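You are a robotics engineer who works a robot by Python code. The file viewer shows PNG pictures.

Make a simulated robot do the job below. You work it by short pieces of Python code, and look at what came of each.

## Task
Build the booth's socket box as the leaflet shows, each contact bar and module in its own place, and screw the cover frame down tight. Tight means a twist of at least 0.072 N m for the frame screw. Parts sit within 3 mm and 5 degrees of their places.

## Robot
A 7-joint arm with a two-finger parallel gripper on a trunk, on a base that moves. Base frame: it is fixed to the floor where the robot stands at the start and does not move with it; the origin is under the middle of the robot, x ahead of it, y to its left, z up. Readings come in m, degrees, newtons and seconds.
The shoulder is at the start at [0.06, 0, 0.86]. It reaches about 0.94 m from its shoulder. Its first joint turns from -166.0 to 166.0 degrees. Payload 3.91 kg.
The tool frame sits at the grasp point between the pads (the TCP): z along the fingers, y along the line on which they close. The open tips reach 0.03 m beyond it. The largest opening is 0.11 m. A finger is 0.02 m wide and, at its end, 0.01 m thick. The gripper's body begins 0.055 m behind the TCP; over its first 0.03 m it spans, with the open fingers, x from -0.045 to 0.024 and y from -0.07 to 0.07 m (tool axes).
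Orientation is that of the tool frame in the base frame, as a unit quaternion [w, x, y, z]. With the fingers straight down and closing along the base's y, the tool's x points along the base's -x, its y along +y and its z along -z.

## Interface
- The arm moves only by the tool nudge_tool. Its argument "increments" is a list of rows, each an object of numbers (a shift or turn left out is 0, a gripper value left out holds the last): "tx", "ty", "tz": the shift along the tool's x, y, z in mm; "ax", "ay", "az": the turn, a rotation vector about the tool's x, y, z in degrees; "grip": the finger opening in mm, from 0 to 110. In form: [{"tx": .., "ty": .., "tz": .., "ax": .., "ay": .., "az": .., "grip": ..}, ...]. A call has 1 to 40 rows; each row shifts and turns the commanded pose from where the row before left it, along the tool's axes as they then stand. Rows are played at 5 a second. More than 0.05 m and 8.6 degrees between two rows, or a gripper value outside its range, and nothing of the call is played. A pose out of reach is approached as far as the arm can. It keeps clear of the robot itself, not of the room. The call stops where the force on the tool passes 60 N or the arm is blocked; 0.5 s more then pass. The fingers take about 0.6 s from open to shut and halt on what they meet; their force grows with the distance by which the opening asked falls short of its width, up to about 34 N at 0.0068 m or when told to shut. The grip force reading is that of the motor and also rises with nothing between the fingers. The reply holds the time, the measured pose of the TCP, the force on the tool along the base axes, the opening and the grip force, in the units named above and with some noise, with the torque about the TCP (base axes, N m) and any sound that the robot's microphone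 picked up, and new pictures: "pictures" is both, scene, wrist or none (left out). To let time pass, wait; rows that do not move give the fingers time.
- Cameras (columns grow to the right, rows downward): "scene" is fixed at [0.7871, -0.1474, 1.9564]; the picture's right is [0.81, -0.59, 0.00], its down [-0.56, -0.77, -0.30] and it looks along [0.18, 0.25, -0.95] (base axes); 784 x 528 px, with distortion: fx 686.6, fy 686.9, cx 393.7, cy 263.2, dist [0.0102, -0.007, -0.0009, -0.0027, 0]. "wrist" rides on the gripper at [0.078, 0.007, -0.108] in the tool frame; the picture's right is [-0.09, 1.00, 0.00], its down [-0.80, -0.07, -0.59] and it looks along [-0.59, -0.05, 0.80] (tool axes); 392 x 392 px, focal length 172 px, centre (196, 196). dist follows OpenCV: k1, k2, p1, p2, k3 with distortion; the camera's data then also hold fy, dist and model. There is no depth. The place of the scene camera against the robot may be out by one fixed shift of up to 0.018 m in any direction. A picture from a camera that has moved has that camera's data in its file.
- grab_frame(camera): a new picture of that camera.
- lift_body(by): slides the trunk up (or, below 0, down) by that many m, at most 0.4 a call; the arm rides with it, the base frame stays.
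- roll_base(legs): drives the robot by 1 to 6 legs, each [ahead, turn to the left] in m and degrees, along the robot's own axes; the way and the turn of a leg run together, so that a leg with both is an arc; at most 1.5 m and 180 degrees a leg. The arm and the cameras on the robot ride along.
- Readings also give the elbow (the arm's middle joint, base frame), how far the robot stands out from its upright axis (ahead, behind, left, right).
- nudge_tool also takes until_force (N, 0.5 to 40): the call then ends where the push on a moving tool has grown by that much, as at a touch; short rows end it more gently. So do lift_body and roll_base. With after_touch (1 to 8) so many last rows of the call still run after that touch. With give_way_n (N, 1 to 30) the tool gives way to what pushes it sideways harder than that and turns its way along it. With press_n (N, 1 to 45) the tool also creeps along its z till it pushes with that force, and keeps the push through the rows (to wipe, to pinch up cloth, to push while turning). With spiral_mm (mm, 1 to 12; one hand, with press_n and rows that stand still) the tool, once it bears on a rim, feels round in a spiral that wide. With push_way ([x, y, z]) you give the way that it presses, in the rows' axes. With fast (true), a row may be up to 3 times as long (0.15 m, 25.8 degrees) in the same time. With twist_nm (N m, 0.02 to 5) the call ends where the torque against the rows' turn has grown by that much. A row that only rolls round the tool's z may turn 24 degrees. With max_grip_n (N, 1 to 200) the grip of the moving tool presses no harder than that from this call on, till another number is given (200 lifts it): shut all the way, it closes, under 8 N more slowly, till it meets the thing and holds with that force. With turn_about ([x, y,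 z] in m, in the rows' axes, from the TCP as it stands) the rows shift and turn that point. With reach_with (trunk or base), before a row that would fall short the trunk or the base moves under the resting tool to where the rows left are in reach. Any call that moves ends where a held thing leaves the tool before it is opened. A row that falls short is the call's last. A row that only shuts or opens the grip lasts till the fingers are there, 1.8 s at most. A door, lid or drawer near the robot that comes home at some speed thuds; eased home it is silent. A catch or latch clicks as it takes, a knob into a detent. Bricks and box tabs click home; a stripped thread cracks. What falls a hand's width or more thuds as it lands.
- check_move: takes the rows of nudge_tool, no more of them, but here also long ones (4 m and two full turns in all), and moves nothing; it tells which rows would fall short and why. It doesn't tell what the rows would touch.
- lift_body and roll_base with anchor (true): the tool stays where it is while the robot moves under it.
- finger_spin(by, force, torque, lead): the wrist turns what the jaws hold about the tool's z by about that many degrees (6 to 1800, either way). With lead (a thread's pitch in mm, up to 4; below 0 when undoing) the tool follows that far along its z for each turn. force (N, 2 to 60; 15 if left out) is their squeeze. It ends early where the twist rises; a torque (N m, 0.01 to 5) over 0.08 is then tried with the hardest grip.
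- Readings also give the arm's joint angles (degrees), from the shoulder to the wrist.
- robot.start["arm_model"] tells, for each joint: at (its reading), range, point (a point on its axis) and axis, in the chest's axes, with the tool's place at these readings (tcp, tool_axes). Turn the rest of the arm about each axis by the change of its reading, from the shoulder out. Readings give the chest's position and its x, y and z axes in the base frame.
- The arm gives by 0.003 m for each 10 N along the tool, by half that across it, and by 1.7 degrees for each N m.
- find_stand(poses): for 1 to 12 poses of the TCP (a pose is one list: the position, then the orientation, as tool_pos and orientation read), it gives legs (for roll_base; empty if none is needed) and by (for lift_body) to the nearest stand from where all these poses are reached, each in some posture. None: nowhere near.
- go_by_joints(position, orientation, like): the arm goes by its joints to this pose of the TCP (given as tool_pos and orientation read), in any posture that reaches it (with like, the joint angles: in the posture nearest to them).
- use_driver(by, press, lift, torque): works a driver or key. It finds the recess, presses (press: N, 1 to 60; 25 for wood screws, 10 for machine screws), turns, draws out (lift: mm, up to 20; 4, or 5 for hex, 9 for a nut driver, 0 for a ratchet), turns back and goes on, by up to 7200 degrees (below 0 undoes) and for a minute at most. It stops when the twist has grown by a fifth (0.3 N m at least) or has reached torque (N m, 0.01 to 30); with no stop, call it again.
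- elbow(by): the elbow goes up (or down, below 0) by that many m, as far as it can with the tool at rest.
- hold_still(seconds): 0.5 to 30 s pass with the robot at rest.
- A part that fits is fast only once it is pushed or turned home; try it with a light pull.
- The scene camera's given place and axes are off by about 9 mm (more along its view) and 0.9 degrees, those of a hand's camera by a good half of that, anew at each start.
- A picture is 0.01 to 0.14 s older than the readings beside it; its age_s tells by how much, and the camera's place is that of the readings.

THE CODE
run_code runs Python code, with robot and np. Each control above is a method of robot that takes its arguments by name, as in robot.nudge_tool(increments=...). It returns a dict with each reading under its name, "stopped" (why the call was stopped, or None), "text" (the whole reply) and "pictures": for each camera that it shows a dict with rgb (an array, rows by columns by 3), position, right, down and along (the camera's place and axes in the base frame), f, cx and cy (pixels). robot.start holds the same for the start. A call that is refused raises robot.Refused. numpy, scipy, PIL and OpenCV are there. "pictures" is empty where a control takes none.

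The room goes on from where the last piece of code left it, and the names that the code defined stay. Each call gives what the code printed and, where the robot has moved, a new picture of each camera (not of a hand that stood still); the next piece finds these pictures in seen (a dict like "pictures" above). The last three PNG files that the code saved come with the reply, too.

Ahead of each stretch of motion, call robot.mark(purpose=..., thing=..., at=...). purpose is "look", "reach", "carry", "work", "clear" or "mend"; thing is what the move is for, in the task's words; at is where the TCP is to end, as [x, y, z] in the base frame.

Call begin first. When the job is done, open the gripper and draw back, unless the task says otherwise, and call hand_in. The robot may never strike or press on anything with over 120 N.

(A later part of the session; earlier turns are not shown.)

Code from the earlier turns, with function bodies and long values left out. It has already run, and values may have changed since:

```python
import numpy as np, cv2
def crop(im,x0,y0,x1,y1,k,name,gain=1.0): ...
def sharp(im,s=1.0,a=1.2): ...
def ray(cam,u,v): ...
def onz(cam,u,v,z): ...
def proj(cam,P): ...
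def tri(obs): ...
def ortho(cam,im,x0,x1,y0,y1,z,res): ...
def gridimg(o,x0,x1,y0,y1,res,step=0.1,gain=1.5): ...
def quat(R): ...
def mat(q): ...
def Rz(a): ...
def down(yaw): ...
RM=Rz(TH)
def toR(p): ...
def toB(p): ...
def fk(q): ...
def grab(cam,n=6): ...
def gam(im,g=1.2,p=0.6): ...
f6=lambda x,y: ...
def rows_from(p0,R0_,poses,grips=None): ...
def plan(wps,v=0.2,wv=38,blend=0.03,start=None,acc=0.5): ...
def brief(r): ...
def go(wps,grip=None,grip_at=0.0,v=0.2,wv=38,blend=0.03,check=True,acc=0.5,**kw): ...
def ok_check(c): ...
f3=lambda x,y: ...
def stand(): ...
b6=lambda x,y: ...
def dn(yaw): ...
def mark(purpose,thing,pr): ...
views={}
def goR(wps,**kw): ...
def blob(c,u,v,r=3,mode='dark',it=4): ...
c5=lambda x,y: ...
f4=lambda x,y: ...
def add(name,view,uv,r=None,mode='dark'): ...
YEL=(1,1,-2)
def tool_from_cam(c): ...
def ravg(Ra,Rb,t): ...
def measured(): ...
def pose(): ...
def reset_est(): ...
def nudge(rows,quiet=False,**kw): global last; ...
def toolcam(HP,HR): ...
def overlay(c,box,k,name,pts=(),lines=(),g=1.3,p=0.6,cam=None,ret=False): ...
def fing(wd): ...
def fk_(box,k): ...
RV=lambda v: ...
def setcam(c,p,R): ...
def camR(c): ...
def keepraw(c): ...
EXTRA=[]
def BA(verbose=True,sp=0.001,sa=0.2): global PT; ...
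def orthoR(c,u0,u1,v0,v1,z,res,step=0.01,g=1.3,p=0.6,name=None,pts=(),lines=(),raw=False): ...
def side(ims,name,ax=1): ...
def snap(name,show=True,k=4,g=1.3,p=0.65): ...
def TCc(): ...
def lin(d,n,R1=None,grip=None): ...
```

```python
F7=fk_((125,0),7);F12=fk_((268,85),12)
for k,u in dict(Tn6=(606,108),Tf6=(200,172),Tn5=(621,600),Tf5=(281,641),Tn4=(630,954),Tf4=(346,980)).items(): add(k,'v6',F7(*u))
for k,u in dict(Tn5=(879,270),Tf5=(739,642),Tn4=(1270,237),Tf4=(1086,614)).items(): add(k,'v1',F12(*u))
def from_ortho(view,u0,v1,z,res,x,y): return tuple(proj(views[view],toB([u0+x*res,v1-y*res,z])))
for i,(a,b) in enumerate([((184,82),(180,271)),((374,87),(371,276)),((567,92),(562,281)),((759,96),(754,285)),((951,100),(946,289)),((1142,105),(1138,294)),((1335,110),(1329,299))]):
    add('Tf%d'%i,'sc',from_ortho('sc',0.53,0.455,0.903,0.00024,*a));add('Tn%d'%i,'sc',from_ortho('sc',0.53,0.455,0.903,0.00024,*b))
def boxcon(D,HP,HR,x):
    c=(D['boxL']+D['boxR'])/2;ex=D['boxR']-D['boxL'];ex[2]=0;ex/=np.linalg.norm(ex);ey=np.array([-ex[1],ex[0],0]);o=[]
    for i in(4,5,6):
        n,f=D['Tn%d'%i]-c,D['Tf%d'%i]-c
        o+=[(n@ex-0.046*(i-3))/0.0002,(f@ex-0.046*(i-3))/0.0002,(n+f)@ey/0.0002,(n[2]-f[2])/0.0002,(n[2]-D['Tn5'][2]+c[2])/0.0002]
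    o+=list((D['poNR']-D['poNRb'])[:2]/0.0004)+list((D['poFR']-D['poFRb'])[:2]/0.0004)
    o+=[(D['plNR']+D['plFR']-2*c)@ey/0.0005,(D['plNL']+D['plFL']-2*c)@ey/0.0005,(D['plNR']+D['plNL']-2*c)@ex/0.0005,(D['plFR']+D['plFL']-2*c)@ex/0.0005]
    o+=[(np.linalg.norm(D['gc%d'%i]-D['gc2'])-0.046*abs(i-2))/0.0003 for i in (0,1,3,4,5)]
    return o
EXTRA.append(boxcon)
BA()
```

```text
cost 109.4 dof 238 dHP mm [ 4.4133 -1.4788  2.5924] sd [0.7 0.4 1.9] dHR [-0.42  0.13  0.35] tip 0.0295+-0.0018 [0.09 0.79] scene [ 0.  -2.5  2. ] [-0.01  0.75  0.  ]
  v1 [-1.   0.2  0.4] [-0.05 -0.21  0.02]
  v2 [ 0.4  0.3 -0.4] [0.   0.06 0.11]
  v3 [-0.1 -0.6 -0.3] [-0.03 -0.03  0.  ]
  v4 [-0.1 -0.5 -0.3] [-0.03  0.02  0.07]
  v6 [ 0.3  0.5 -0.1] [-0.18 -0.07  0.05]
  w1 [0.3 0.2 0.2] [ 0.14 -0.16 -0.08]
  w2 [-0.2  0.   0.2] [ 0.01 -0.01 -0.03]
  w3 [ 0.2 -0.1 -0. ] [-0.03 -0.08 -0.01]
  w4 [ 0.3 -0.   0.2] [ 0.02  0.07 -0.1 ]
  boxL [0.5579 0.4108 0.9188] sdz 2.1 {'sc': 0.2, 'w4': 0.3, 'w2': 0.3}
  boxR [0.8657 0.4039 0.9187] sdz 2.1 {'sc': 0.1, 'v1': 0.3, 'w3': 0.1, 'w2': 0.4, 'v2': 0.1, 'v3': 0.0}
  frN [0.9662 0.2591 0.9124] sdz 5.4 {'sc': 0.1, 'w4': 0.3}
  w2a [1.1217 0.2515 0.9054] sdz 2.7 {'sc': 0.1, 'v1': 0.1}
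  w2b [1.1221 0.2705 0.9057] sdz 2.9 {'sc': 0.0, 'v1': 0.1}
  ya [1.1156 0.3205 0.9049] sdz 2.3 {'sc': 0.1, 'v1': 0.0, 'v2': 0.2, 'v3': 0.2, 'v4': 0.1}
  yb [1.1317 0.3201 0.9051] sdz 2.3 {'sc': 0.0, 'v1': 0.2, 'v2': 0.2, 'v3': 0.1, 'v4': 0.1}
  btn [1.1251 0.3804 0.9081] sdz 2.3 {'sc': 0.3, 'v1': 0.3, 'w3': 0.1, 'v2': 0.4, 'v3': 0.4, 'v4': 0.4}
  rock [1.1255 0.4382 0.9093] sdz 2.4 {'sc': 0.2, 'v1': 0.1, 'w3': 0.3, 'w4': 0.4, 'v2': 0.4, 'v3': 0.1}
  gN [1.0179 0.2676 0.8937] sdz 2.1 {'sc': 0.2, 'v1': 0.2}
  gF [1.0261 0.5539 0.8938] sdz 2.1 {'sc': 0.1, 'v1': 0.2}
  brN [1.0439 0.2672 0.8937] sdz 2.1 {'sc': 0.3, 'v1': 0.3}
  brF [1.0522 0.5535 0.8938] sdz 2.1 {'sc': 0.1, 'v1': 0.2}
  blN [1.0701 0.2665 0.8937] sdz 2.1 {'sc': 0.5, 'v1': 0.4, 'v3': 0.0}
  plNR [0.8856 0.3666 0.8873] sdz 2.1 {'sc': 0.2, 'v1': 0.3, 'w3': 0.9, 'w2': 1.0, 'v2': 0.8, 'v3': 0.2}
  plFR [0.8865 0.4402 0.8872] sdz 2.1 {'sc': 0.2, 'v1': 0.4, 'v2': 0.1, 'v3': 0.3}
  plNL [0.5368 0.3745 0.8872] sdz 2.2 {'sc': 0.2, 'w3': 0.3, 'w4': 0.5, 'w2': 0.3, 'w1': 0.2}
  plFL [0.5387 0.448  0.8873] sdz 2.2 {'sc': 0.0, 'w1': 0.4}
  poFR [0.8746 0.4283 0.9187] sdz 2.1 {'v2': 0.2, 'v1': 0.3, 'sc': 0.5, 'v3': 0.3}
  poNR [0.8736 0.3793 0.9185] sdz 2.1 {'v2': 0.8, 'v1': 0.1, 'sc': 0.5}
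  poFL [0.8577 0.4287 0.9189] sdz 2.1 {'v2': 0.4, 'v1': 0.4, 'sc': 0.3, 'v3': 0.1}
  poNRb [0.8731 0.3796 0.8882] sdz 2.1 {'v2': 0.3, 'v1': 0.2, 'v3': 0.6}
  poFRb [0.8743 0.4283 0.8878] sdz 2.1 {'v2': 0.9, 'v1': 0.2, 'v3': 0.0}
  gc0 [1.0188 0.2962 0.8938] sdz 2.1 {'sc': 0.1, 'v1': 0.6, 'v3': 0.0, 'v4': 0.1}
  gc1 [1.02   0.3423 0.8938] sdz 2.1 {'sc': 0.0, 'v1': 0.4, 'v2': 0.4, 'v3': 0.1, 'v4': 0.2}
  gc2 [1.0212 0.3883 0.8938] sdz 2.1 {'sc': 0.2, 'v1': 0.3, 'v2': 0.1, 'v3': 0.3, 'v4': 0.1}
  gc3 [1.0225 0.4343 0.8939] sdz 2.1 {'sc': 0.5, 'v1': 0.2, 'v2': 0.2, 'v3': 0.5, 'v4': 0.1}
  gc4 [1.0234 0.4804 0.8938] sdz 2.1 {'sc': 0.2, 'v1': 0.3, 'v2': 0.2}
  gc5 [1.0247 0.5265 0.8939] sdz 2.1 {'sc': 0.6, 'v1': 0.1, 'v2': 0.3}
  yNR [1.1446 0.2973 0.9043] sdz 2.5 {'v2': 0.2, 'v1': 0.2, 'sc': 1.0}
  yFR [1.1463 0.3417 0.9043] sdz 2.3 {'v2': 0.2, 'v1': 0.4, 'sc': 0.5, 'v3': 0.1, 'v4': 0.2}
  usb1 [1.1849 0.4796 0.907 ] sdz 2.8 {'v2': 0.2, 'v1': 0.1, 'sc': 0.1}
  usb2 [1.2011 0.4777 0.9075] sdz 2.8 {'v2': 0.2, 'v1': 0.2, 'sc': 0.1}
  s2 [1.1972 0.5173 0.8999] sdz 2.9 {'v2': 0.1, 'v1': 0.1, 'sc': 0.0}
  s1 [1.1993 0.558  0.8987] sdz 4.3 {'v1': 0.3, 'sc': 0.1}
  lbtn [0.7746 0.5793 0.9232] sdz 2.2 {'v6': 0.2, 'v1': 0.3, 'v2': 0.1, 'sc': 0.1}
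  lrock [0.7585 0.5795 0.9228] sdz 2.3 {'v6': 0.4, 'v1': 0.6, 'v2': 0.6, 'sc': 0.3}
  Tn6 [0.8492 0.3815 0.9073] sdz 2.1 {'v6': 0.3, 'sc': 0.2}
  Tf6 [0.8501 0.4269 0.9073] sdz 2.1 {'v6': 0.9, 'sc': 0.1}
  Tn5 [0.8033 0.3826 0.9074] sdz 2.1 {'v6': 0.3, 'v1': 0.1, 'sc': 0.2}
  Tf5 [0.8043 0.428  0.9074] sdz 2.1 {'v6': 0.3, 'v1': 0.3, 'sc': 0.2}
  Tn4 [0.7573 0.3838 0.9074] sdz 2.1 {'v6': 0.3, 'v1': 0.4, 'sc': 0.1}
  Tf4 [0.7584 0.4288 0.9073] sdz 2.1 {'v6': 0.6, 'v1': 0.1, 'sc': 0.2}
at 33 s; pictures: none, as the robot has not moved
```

```python
BC=(PT['boxL']+PT['boxR'])/2;BC[2]=0;BYAW=np.degrees(np.arctan2(*(PT['boxR']-PT['boxL'])[1::-1]));ZPL=0.887
def BX(p): return BC+np.asarray(p,float)@Rz(BYAW).T     # box -> room
def toBX(p): return (np.asarray(p,float)-BC)@Rz(BYAW)
def orthoB(c,x0,x1,y0,y1,z,res,resx=None):
    xs=np.arange(x0,x1,resx or res);ys=np.arange(y1,y0,-res);X,Y=np.meshgrid(xs,ys)
    uv=proj(c,toB(BX(np.stack([X,Y,np.full_like(X,z)],-1)))).astype(np.float32)
    return cv2.remap(c['rgb'].astype(np.float32),uv[...,0],uv[...,1],cv2.INTER_CUBIC),xs,ys
def showB(c,x0,x1,y0,y1,z,res,g=1.2,p=0.65,lines=(),step=0.01):
    o,xs,ys=orthoB(c,x0,x1,y0,y1,z,res);o=gam(o,g,p).astype(np.uint8).copy();ov=o.copy()
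    T=lambda q:(int(round((q[0]-x0)/res)),int(round((y1-q[1])/res)))
    if step:
        for x in np.arange(np.ceil(x0/step-1e-6)*step,x1,step): cv2.line(ov,T((x,y0)),T((x,y1)),(0,255,255),1)
        for y in np.arange(np.ceil(y0/step-1e-6)*step,y1,step): cv2.line(ov,T((x0,y)),T((x1,y)),(0,255,255),1)
        o=cv2.addWeighted(o,.75,ov,.25,0)
        for x in np.arange(np.ceil(x0/step-1e-6)*step,x1,step): cv2.putText(o,'%d'%round(x*1000),(T((x,0))[0]+2,12),0,0.4,(255,255,0),1)
        for y in np.arange(np.ceil(y0/step-1e-6)*step,y1,step): cv2.putText(o,'%d'%round(y*1000),(2,T((0,y))[1]-2),0,0.4,(255,255,0),1)
    for ln in lines:
        for a,b in zip(ln[:-1],ln[1:]): cv2.line(o,T(a),T(b),(255,0,255),1,cv2.LINE_AA)
    return o
def robfit(x,y):
    x,y=np.array(x),np.array(y);A=np.stack([np.ones_like(x),x],1);wt=np.ones_like(x)
    from scipy.stats import theilslopes
    sl=theilslopes(y,x)[0];co=np.array([np.median(y-sl*x),sl])
    for _ in range(10):
        e=y-A@co;sg=max(1.48*np.median(abs(e)),5e-5);wt=np.clip(1-(e/(4*sg))**2,0,None);co=np.linalg.lstsq(A*wt[:,None],y*wt,rcond=None)[0]
    return co,sg
def stripe(c,yc,z,x0,x1,wd=0.005,rng=0.003,skip=True):
    o,xs,ys=orthoB(c,x0,x1,yc-wd/2-rng-.001,yc+wd/2+rng+.001,z,0.00005,0.0005)
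    Lg=np.log(np.clip(o,1,None)+12);X=[];Y=[]
    for i in range(0,len(xs)-8,8):
        xm=xs[i:i+8].mean()
        if skip and abs((xm+0.023)%0.046-0.023)<0.006: continue
        if o[:,i:i+8].sum(2).min()<=0 and (o[:,i:i+8].sum(2)==0).mean()>0.1: continue
        pr=Lg[:,i:i+8].mean(1);gd=np.linalg.norm(np.gradient(cv2.GaussianBlur(pr,(1,0),sigmaX=0.01,sigmaY=6),axis=0),axis=1)
        best=None
        for n in range(int(wd*0.88/5e-5),int(wd*1.14/5e-5),2):
            sc_=np.sqrt(gd[:-n]*gd[n:]);j=sc_.argmax()
            if best is None or sc_[j]>best[0]: best=(sc_[j],(ys[j]+ys[j+n])/2)
        X.append(xm);Y.append(best[1])
    co,sg=robfit(X,Y);return co,sg,len(X)
def toolB(c):
    p,R=c['tool'];Rb=(RM@Rz(BYAW)).T@R
    return toBX(toR(p)),np.degrees(np.arctan2(Rb[1,0],Rb[0,0])),Rb[:,2]
def rep(nm,f,x): 
    co,sg,n=f;print(nm,'y(%.3f)=%.2f mm'%(x,(co[0]+co[1]*x)*1000),'ang %.3f'%np.degrees(co[1]),'sg %.2f'%(sg*1000),n)
c=views['v6'];tb=toolB(c);print(tb)
rep('blue',stripe(c,0.013,ZPL,0.0,0.135),0.07);rep('brown',stripe(c,-0.013,ZPL,0.0,0.135),0.07)
zb=tb[0][2]-0.0212
rep('bar',stripe(c,-0.0015,zb,0.045,0.135,skip=False),0.07)
side([showB(c,0.0,0.15,-0.012,0.012,zb,0.0001)],'a.png')
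```

```text
(array([ 0.0232, -0.001 ,  0.9894]), np.float64(-0.32961234259611266), array([ 0.0029,  0.0014, -1.    ]))
blue y(0.070)=13.14 mm ang -0.111 sg 0.07 25
brown y(0.070)=-13.08 mm ang -0.141 sg 0.07 25
bar y(0.070)=-1.41 mm ang -0.242 sg 0.06 22
at 33 s; pictures: a.png
```

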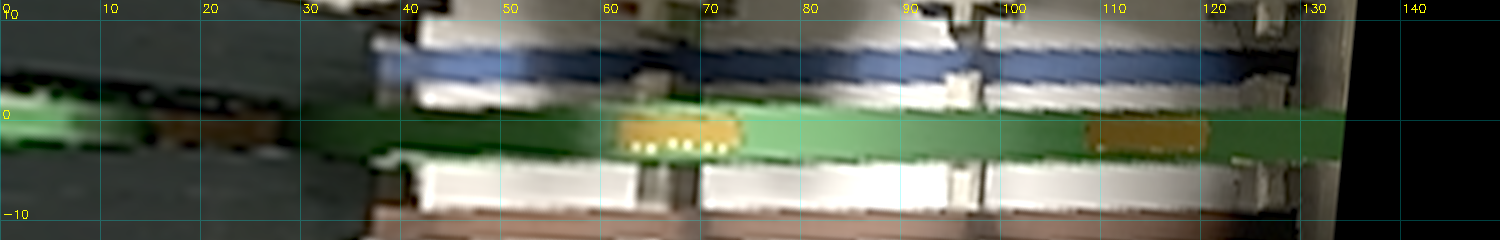

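```python
def relB(d,dyaw=0,v=0.06,**kw):
    p,R=pose();return go([(p+toB(np.array(d,float)@Rz(BYAW).T),Rz(dyaw)@R)],v=v,**kw)
def linB(d,n,dyaw=0,grip=None): return lin(np.array(d,float)@Rz(BYAW).T,n,Rz(dyaw)@pose()[1] if dyaw else None,grip)
relB([0.0007,0.00135,-0.045],0.12)
c=snap('v7',show=False);tb=toolB(c);print(tb)
rep('blue',stripe(c,0.013,ZPL,0.035,0.125),0.07);rep('brown',stripe(c,-0.013,ZPL,0.035,0.125),0.07)
zb=tb[0][2]-0.0212
rep('bar',stripe(c,0,zb,0.045,0.13,skip=False),0.07)
overlay(c,(100,0,280,240),5,'a.png',g=1.1,p=0.7)
```

```text
t 34.0 room [0.735  0.4082 0.9458] yawR 178.30 z [ 0.0017  0.0023 -1.    ] F [-0.2  0.3 -0.7] T [-0.029 -0.009  0.02 ] w 0.0039 gf 33.7 q [-47.4, 34.9, 30.4, 129.1, -42.1, 25.6, -66.1]  
  >> joints allow a turn about the tool's z of : [330.0, -130.0]
  >> stops so far : 1
   est [0.7357 0.4081 0.9451] innov mm [-0.9  0.9  1. ] deg [ 0.12 -0.13 -0.33] chest z 1.1598
(array([0.0232, 0.002 , 0.9459]), np.float64(-0.3828414261509716), array([ 0.0028,  0.0036, -1.    ]))
blue y(0.070)=13.90 mm ang -0.176 sg 0.05 16
brown y(0.070)=-12.46 mm ang -0.227 sg 0.12 16
bar y(0.070)=1.79 mm ang -0.340 sg 0.20 21
at 34 s; pictures: scene, wrist, a.png
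```

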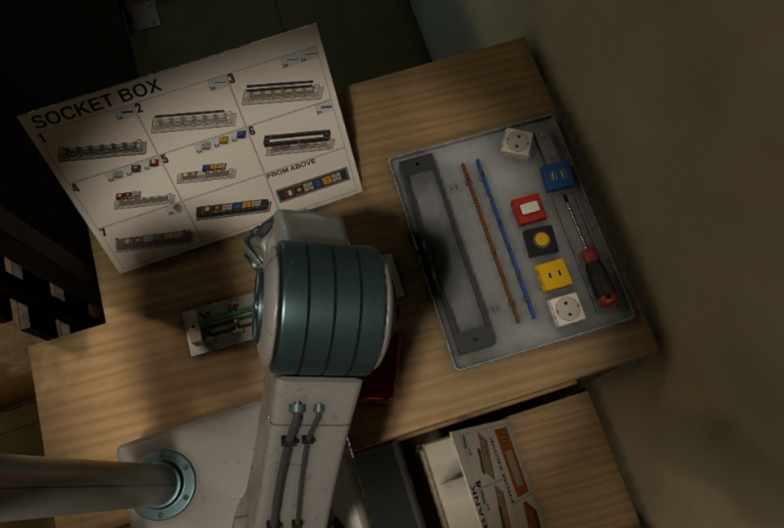

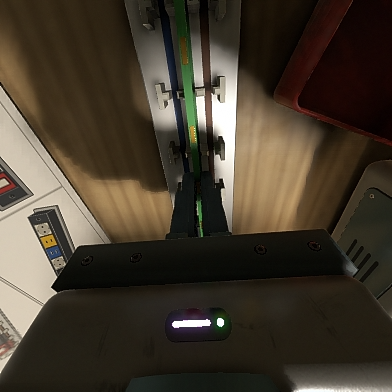

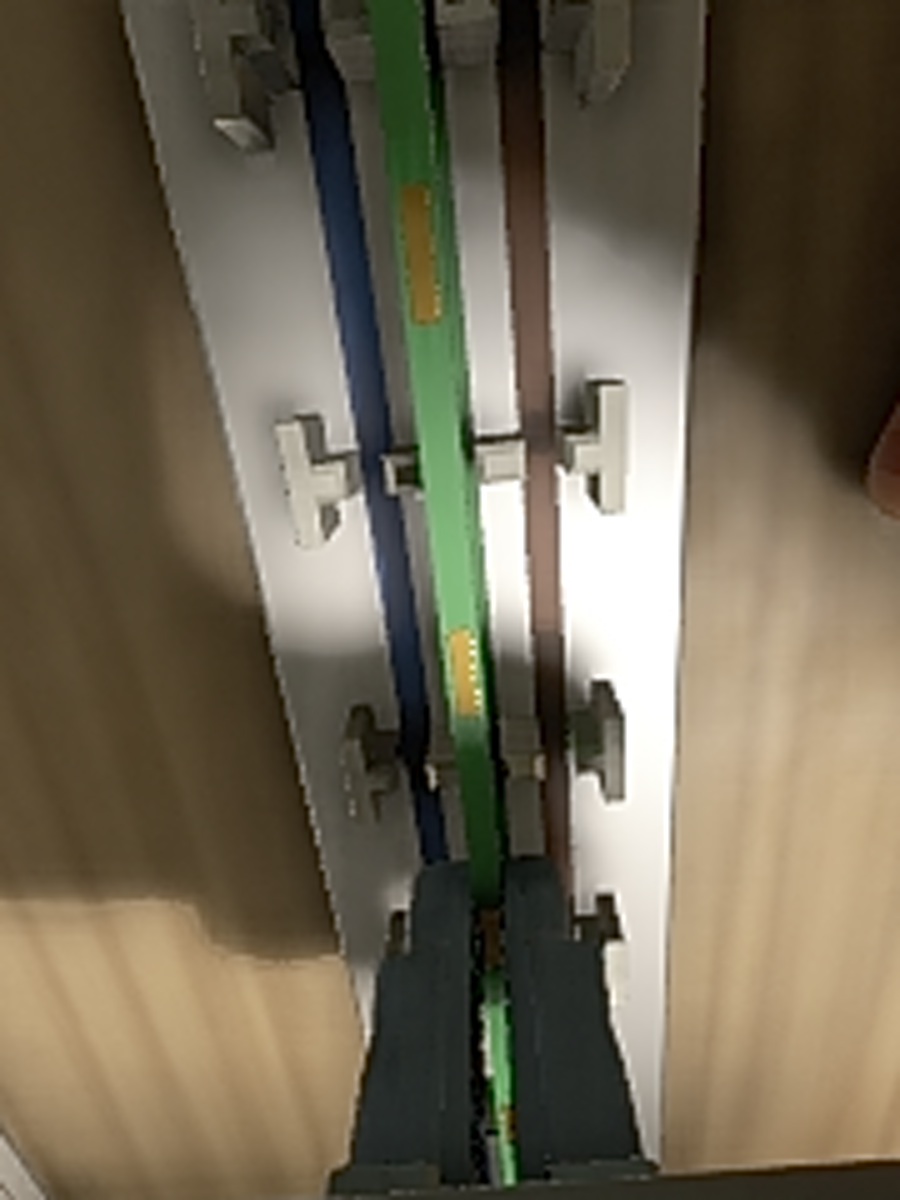

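```python
def barcheck(name,lane,depth=0.0212,use=(0.013,-0.013)):
    c=snap(name,show=False);tb=toolB(c);xt=tb[0][0]
    fs=[stripe(c,y,ZPL,xt+0.012,xt+0.102) for y in use]
    co=np.mean([f[0]-[y,0] for f,y in zip(fs,use)],0)
    fb=stripe(c,tb[0][1],tb[0][2]-depth,xt+0.022,xt+0.107,skip=False,rng=0.002)
    d=fb[0]-co-[lane,0]
    print('tool',tb[0],'%.2f'%tb[1],'lanes',[(round((f[0][0]+f[0][1]*(xt+.05))*1000,2),round(np.degrees(f[0][1]),2),round(f[1]*1000,2)) for f in fs],'bar sg %.2f'%(fb[1]*1000))
    print('bar-lane at tcp %.2f mm, at +50 %.2f, ang %.3f'%((d[0]+d[1]*xt)*1000,(d[0]+d[1]*(xt+.05))*1000,np.degrees(d[1])))
    return d[0]+d[1]*xt,np.degrees(d[1])
nudge(linB([0.0004,-0.00115,-0.004],2,0.14))
barcheck('v8',0)
```

```text
t 34.8 room [0.7365 0.4074 0.9401] yawR 178.89 z [ 0.0017  0.0023 -1.    ] F [-0.5  0.3 -0.5] T [-0.003  0.01   0.   ] w 0.0039 gf 33.7 q [-47.8, 35.4, 29.6, 129.3, -43.1, 24.8, -65.9]  
  >> joints allow a turn about the tool's z of : [330.0, -130.0]
  >> stops so far : 1
   est [0.7363 0.407  0.9409] innov mm [ 0.8  0.1 -1. ] deg [ 0.08 -0.05  0.19] chest z 1.1598
tool [0.0251 0.0003 0.9401] 0.20 lanes [(np.float64(13.91), np.float64(-0.14), 0.05), (np.float64(-12.34), np.float64(-0.16), np.float64(0.09))] bar sg 0.26
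bar-lane at tcp -0.43 mm, at +50 -0.31, ang 0.138
at 35 s; pictures: scene, wrist
```

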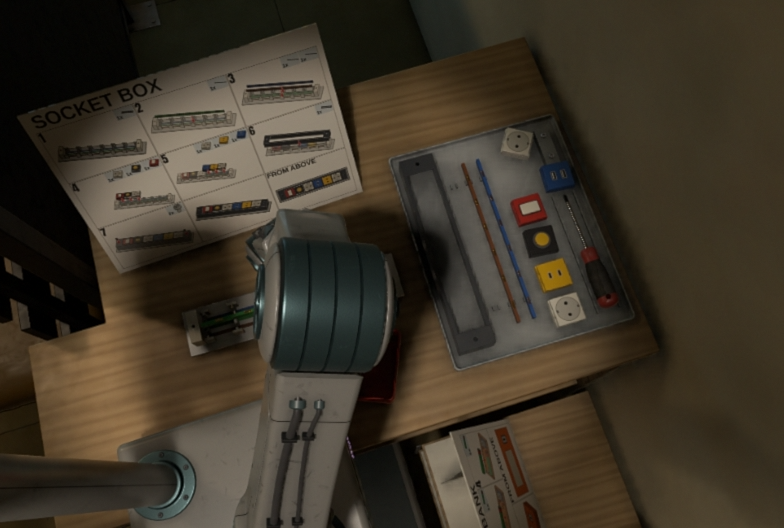

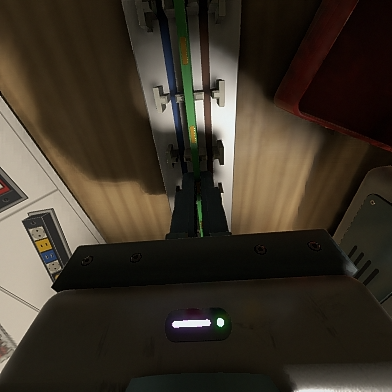

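```python
BC=BX([0,0.00095,0]);BYAW-=0.18
def estB():
    p,R=pose();Rb=(RM@Rz(BYAW)).T@R;return toBX(toR(p)),np.degrees(np.arctan2(Rb[1,0],Rb[0,0]))
def RB(yaw=0): return dn(180+BYAW+yaw)
def toRows(pr,R1,n,grip=None): return lin(np.array(pr)-toR(pose()[0]),n,R1,grip)
print(estB())
nudge(toRows(BX([0.0235,0,0.931]),RB(),5),until_force=4)
barcheck('v9',0)
overlay(views['v9'],(100,0,280,240),5,'a.png',g=1.1,p=0.7)
```

```text
(array([ 0.0245, -0.0007,  0.9409]), np.float64(0.2223295106274739))
t 36.3 room [0.7363 0.4074 0.9299] yawR 178.77 z [ 0.0079  0.0012 -1.    ] F [ 0.7 -0.1 -0.8] T [-0.019 -0.006 -0.03 ] w 0.0039 gf 33.7 q [-49.6, 36.7, 27.7, 129.0, -44.6, 23.8, -64.2]  
  >> joints allow a turn about the tool's z of : [330.0, -130.0]
  >> stops so far : 1
   est [0.7355 0.4076 0.9306] innov mm [ 1.1 -0.7 -1.9] deg [ 0.07 -0.42  0.24] chest z 1.1598
tool [ 0.0246 -0.0006  0.9291] 0.24 lanes [(np.float64(12.4), np.float64(0.09), np.float64(0.05)), (np.float64(-13.68), np.float64(0.02), np.float64(0.11))] bar sg 0.35
bar-lane at tcp 0.54 mm, at +50 0.25, ang -0.330
at 36 s; pictures: scene, wrist, a.png
```

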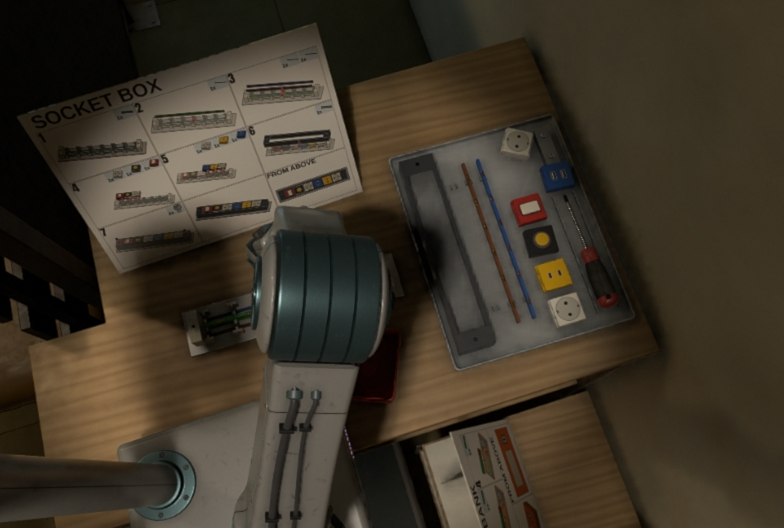

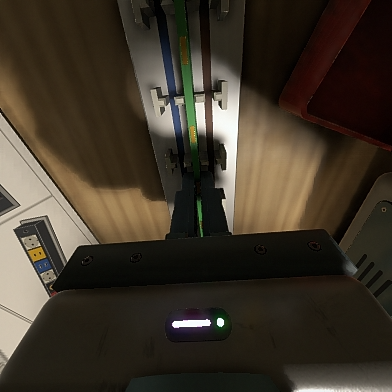

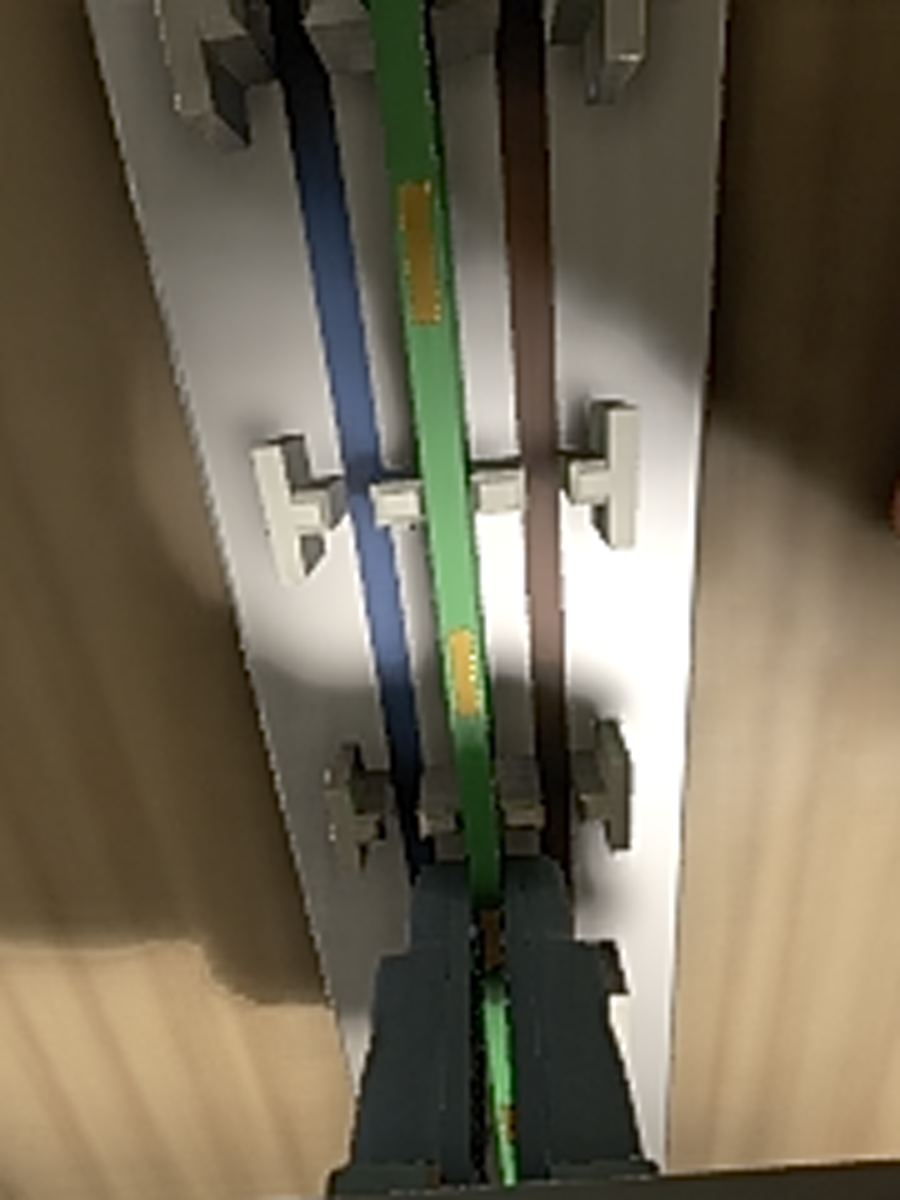

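```python
mark('work','green contact bar',BX([0.0235,0,0.918]))
nudge(toRows(BX([0.023,0,0.913]),RB(),9),until_force=8)
c=snap('v10',show=False);print(toolB(c))
overlay(c,(100,0,280,240),5,'a.png',g=1.1,p=0.7)
```

```text
t 38.5 room [0.7343 0.4068 0.9188] yawR 178.66 z [ 0.0017  0.0023 -1.    ] F [-1.5  0.6  0.8] T [-0.001 -0.158  0.05 ] w 0.0039 gf 34.0 q [-50.9, 38.0, 26.2, 128.9, -45.9, 22.4, -62.9] STOP stopped in row 8: the force on the tool changed by as much as was asked; the commanded pose now lies on the row's line, as far along as the tool got
  >> joints allow a turn about the tool's z of : [330.0, -130.0]
  >> stops so far : 1
  >> stopped in row 8 : the force on the tool changed by as much as was asked; the commanded pose now lies on the row's line, as far along as the tool got
   est [0.7342 0.407  0.9193] innov mm [-0.6 -0.7  6.3] deg [ 0.1  -0.11  0.18] chest z 1.1597
(array([ 0.0224, -0.0007,  0.9193]), np.float64(0.17498748914164916), array([ 0.0019,  0.0018, -1.    ]))
at 38 s; pictures: scene, wrist, a.png
```

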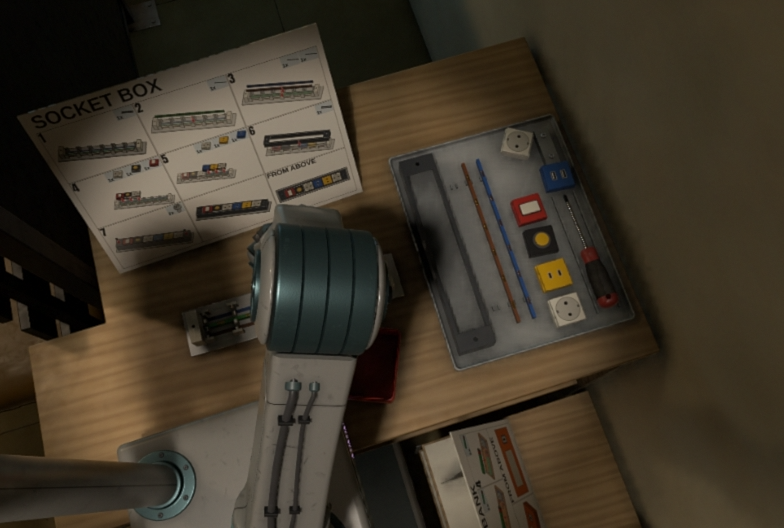

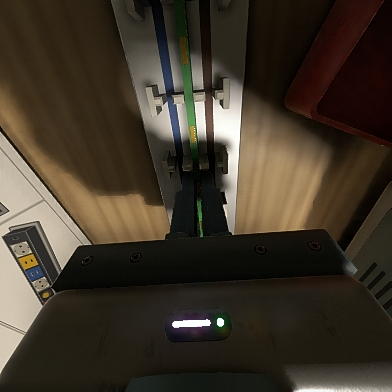

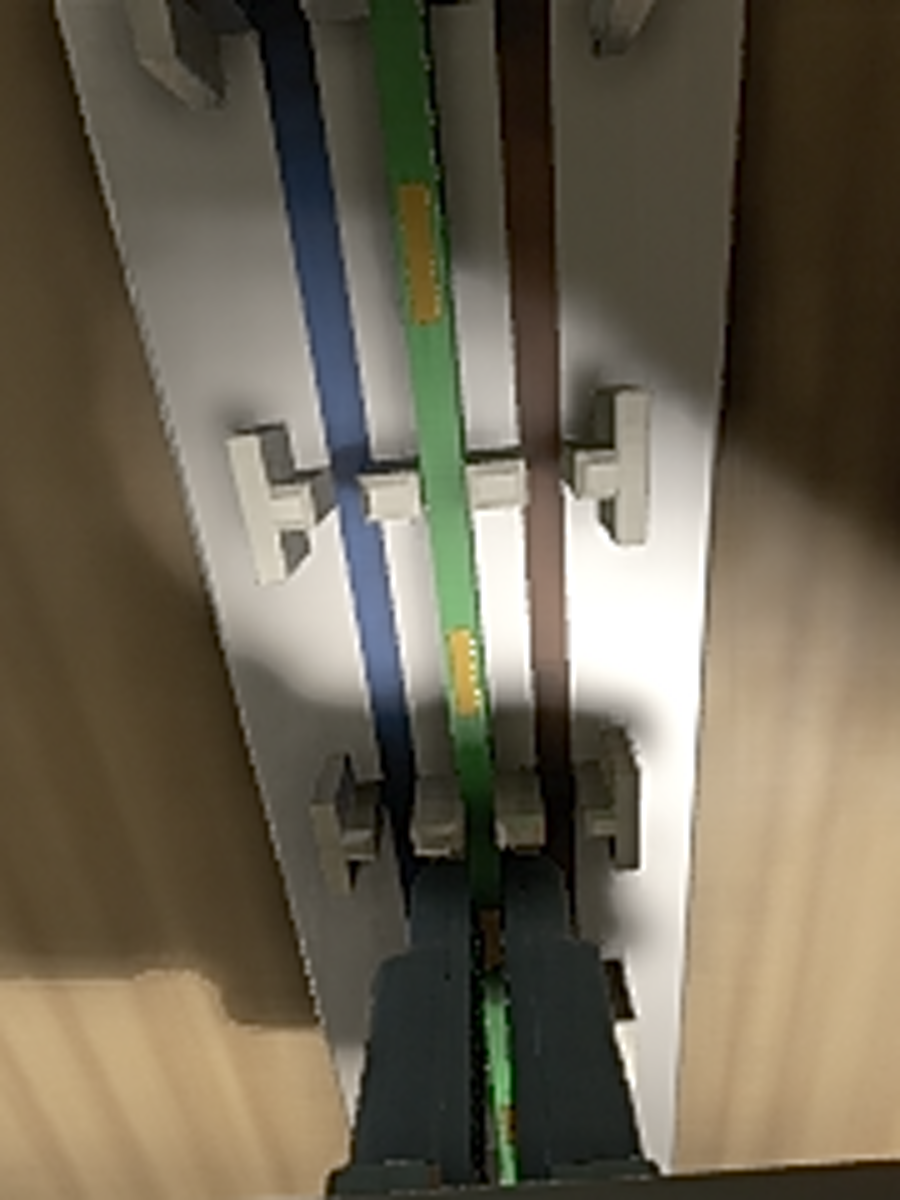

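```python
nudge(linB([0,0,-0.0045],2)+[{},{}])
nudge(linB([0,0,0.006],2)+[{},{}])
```

```text
t 39.3 room [0.7347 0.407  0.9187] yawR 178.66 z [ 0.002   0.0003 -1.    ] F [-0.2 -3.  14.7] T [-0.089  0.371  0.08 ] w 0.0039 gf 34.1 q [-50.9, 38.2, 26.2, 128.7, -45.9, 22.6, -63.0]  
  >> mean force : [-1.54, -2.65, 13.31]
  >> joints allow a turn about the tool's z of : [330.0, -130.0]
  >> stops so far : 1
   est [0.7348 0.4072 0.9187] innov mm [0.5 0.2 3.9] deg [-0.12 -0.07 -0.01] chest z 1.1591
t 40.2 room [0.7356 0.4081 0.9217] yawR 178.66 z [ 0.0017  0.0023 -1.    ] F [-0.5 -0.4 -0.9] T [ 0.025 -0.013 -0.04 ] w 0.0039 gf 34.0 q [-50.6, 37.8, 26.5, 128.9, -45.7, 22.7, -63.1]  
  >> mean force : [0.12, 0.23, -0.37]
  >> joints allow a turn about the tool's z of : [330.0, -130.0]
  >> stops so far : 1
   est [0.7351 0.4072 0.9234] innov mm [ 0.7  0.1 -2.7] deg [0.12 0.06 0.  ] chest z 1.1596
at 40 s; pictures: scene, wrist
```

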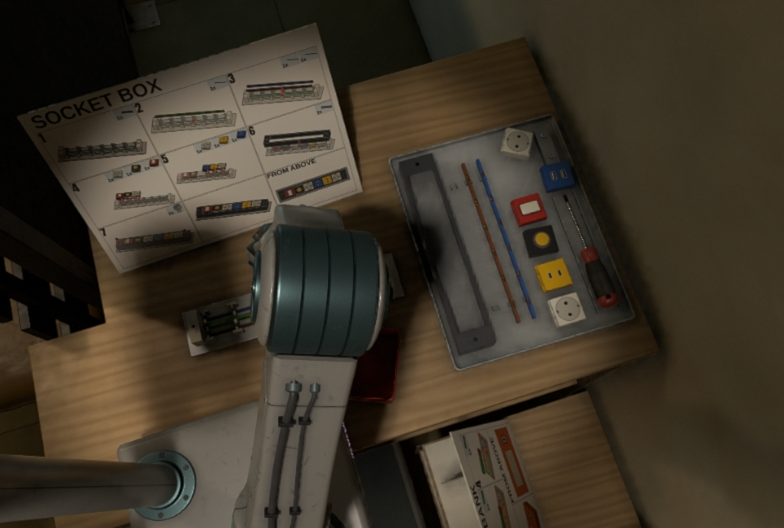

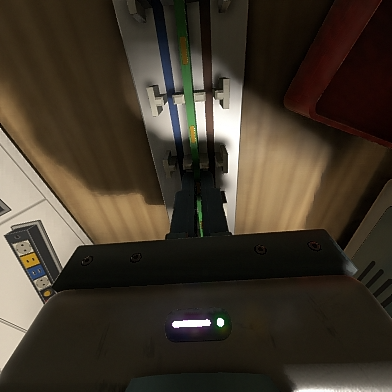

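```python
reset_est()
mark('carry','green contact bar',BX([0.023,0,0.919]))
nudge(toRows(BX([0.023,-0.0003,0.9192]),RB(0.1),1)+[dict(grip=13)],quiet=True)
mark('clear','green contact bar',BX([0.023,0,0.975]))
p_=toR(pose()[0])
goR([([p_[0],p_[1],0.975],RB())],v=0.12)
c=snap('v11',show=False);side([showB(c,-0.04,0.15,-0.03,0.03,0.897,0.00013)],'a.png')
mark('reach','brown contact bar',[1.0473,0.3873,0.9175])
goR([([0.80,0.40,0.99],dn(160)),([1.0473,0.3873,0.99],dn(88.3)),([1.0473,0.3873,0.931],dn(88.3))],v=0.2,blend=0.04,grip=16)
c=snap('v12',show=False);pp,R=c['tool']
overlay(c,(100,0,300,240),5,'b.png',lines=[[pp+R@np.array([x,0,0.037]) for x in(0.1,-0.1)]],pts=[pp+R@np.array([x,0,pp[2]-0.8938]) for x in(0.092,0.046,0)])
```

```text
t 42.3 room [0.7343 0.406  0.9744] yawR 178.19 z [ 0.0006 -0.004  -1.    ] F [ 1.  -0.5  1. ] T [ 0.003 -0.01   0.01 ] w 0.0128 gf 0.1 q [-43.1, 31.5, 35.7, 129.1, -37.6, 30.3, -69.9]  
  >> joints allow a turn about the tool's z of : [320.0, -130.0]
  >> stops so far : 1
   est [0.7345 0.4068 0.975 ] innov mm [-0.9 -0.8 -0. ] deg [-0.2  -0.07 -0.3 ] chest z 1.1597
t 45.9 room [1.0467 0.387  0.93  ] yawR 88.46 z [-0.0068 -0.0024 -1.    ] F [ 0.7 -0.1 -0.7] T [-0.006 -0.013 -0.01 ] w 0.0159 gf 0.1 q [-29.4, 48.1, 14.2, 95.6, -16.9, 38.8, -36.0]  
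  >> joints allow a turn about the tool's z of : [260.0, -170.0]
  >> stops so far : 1
   est [1.0472 0.3872 0.9308] innov mm [-0.5 -0.5 -1. ] deg [-0.25  0.33  0.22] chest z 1.1597
at 46 s; pictures: scene, wrist, a.png, b.png
```

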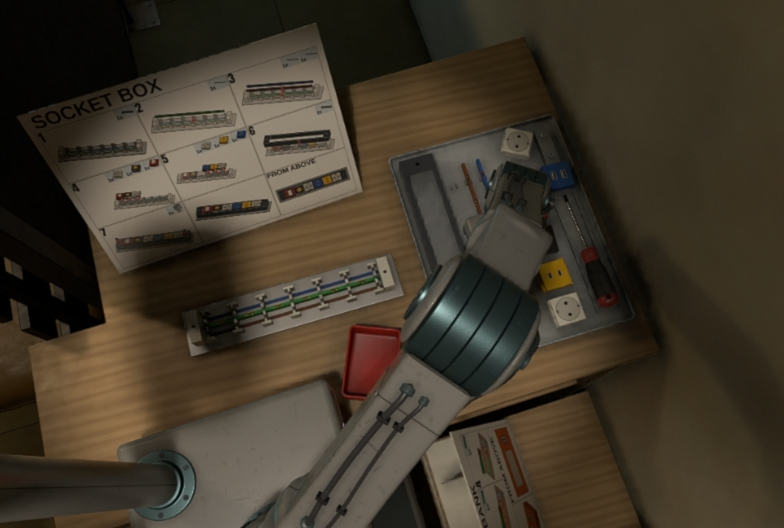

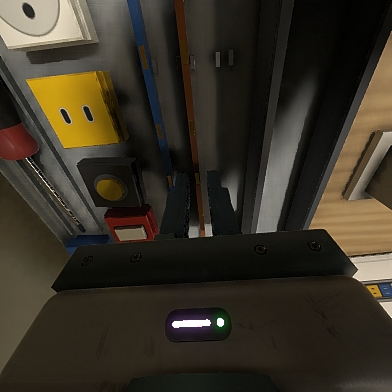

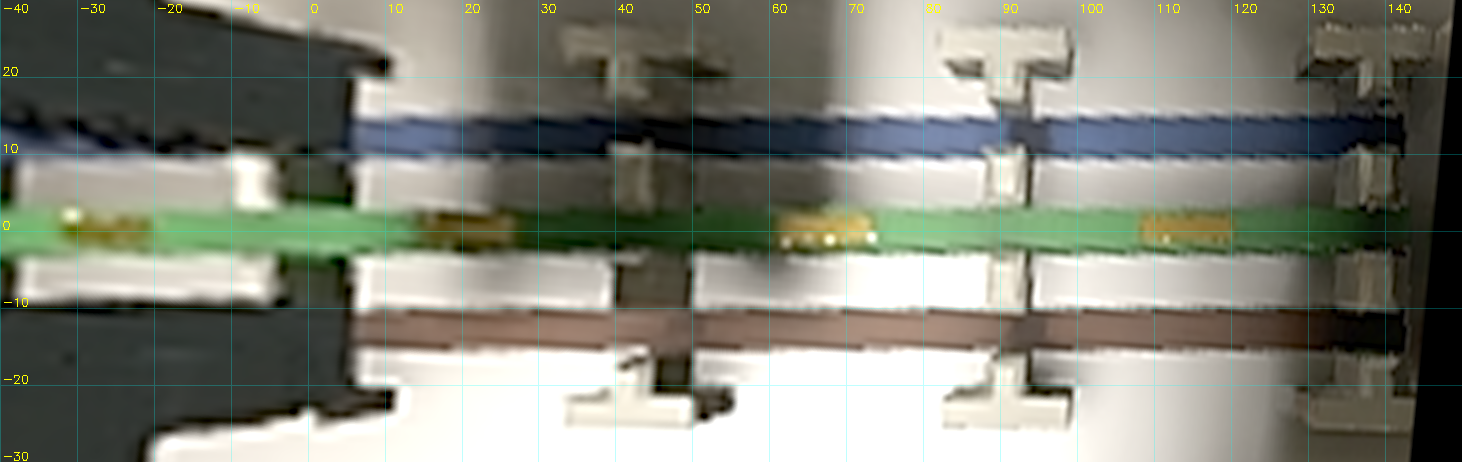

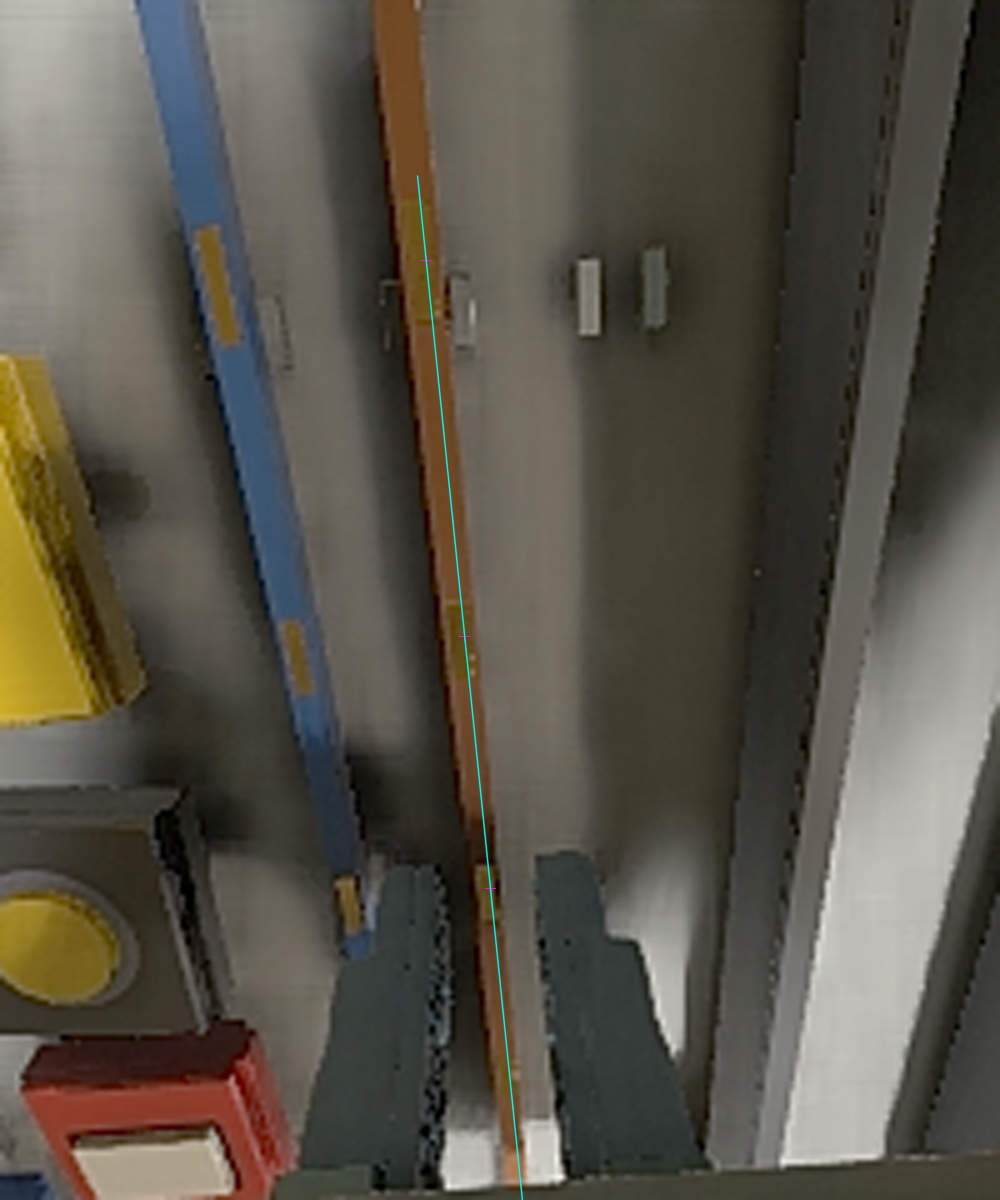

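```python
nudge(toRows([1.0476,0.3873,0.917],dn(88.3),3)+[{},dict(grip=0)])
c=snap('v13',show=False)
mark('carry','brown contact bar',BX([0.0235,-0.013,0.928]))
goR([([1.0476,0.3873,1.0],dn(88.3)),(BX([0.0235,-0.0133,0.995]),RB(0.1)),(BX([0.0235,-0.0133,0.955]),RB(0.1))],v=0.16,blend=0.03,acc=0.35)
def held_bar(c,zt):
    # bar top line in the tool frame
    tc=TCc();xs=np.arange(0.025,0.105,0.0005);ys=np.arange(-0.006,0.006,0.00005);X,Y=np.meshgrid(xs,ys)
    uv=proj(tc,np.stack([X,Y,np.full_like(X,zt)],-1)).astype(np.float32)
    return gam(cv2.resize(cv2.remap(c['rgb'].astype(np.float32),uv[...,0],uv[...,1],cv2.INTER_CUBIC),None,fx=10,fy=1),1.5).astype(np.uint8)
barcheck('v14',-0.013,0.023,use=(0.013,))
side([held_bar(views['v6'],0.0212),held_bar(views['v13'],0.023),held_bar(views['v14'],0.023)],'b.png',0)
overlay(views['v14'],(100,0,280,240),5,'a.png',g=1.1,p=0.7)
```

```text
t 47.5 room [1.0468 0.3883 0.9147] yawR 88.21 z [-0.0044  0.0008 -1.    ] F [0.5 0.2 0.2] T [ 0.019  0.006 -0.02 ] w 0.0036 gf 34.0 q [-29.7, 49.6, 13.8, 95.5, -17.3, 37.1, -35.6]  
  >> mean force : [0.14, -0.03, 0.14]
  >> joints allow a turn about the tool's z of : [260.0, -170.0]
  >> stops so far : 1
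   est [1.0474 0.3874 0.9166] innov mm [-1.2  0.3 -1.8] deg [-0.    0.16 -0.04] chest z 1.1597
t 51.8 room [0.7355 0.3947 0.9545] yawR 178.66 z [-0.0003  0.002  -1.    ] F [-0.2  0.3 -0.2] T [0.048 0.015 0.04 ] w 0.0036 gf 33.8 q [-45.2, 32.7, 31.8, 131.5, -41.3, 25.5, -67.3]  
  >> joints allow a turn about the tool's z of : [330.0, -130.0]
  >> stops so far : 1
   est [0.7351 0.3944 0.9547] innov mm [ 0.4 -0.2 -1.3] deg [ 0.08 -0.04 -0.05] chest z 1.1598
tool [ 0.0239 -0.0135  0.9537] 0.05 lanes [(np.float64(13.32), np.float64(0.03), 0.05)] bar sg 0.21
bar-lane at tcp -0.35 mm, at +50 -0.70, ang -0.405
at 52 s; pictures: scene, wrist, b.png, a.png
```

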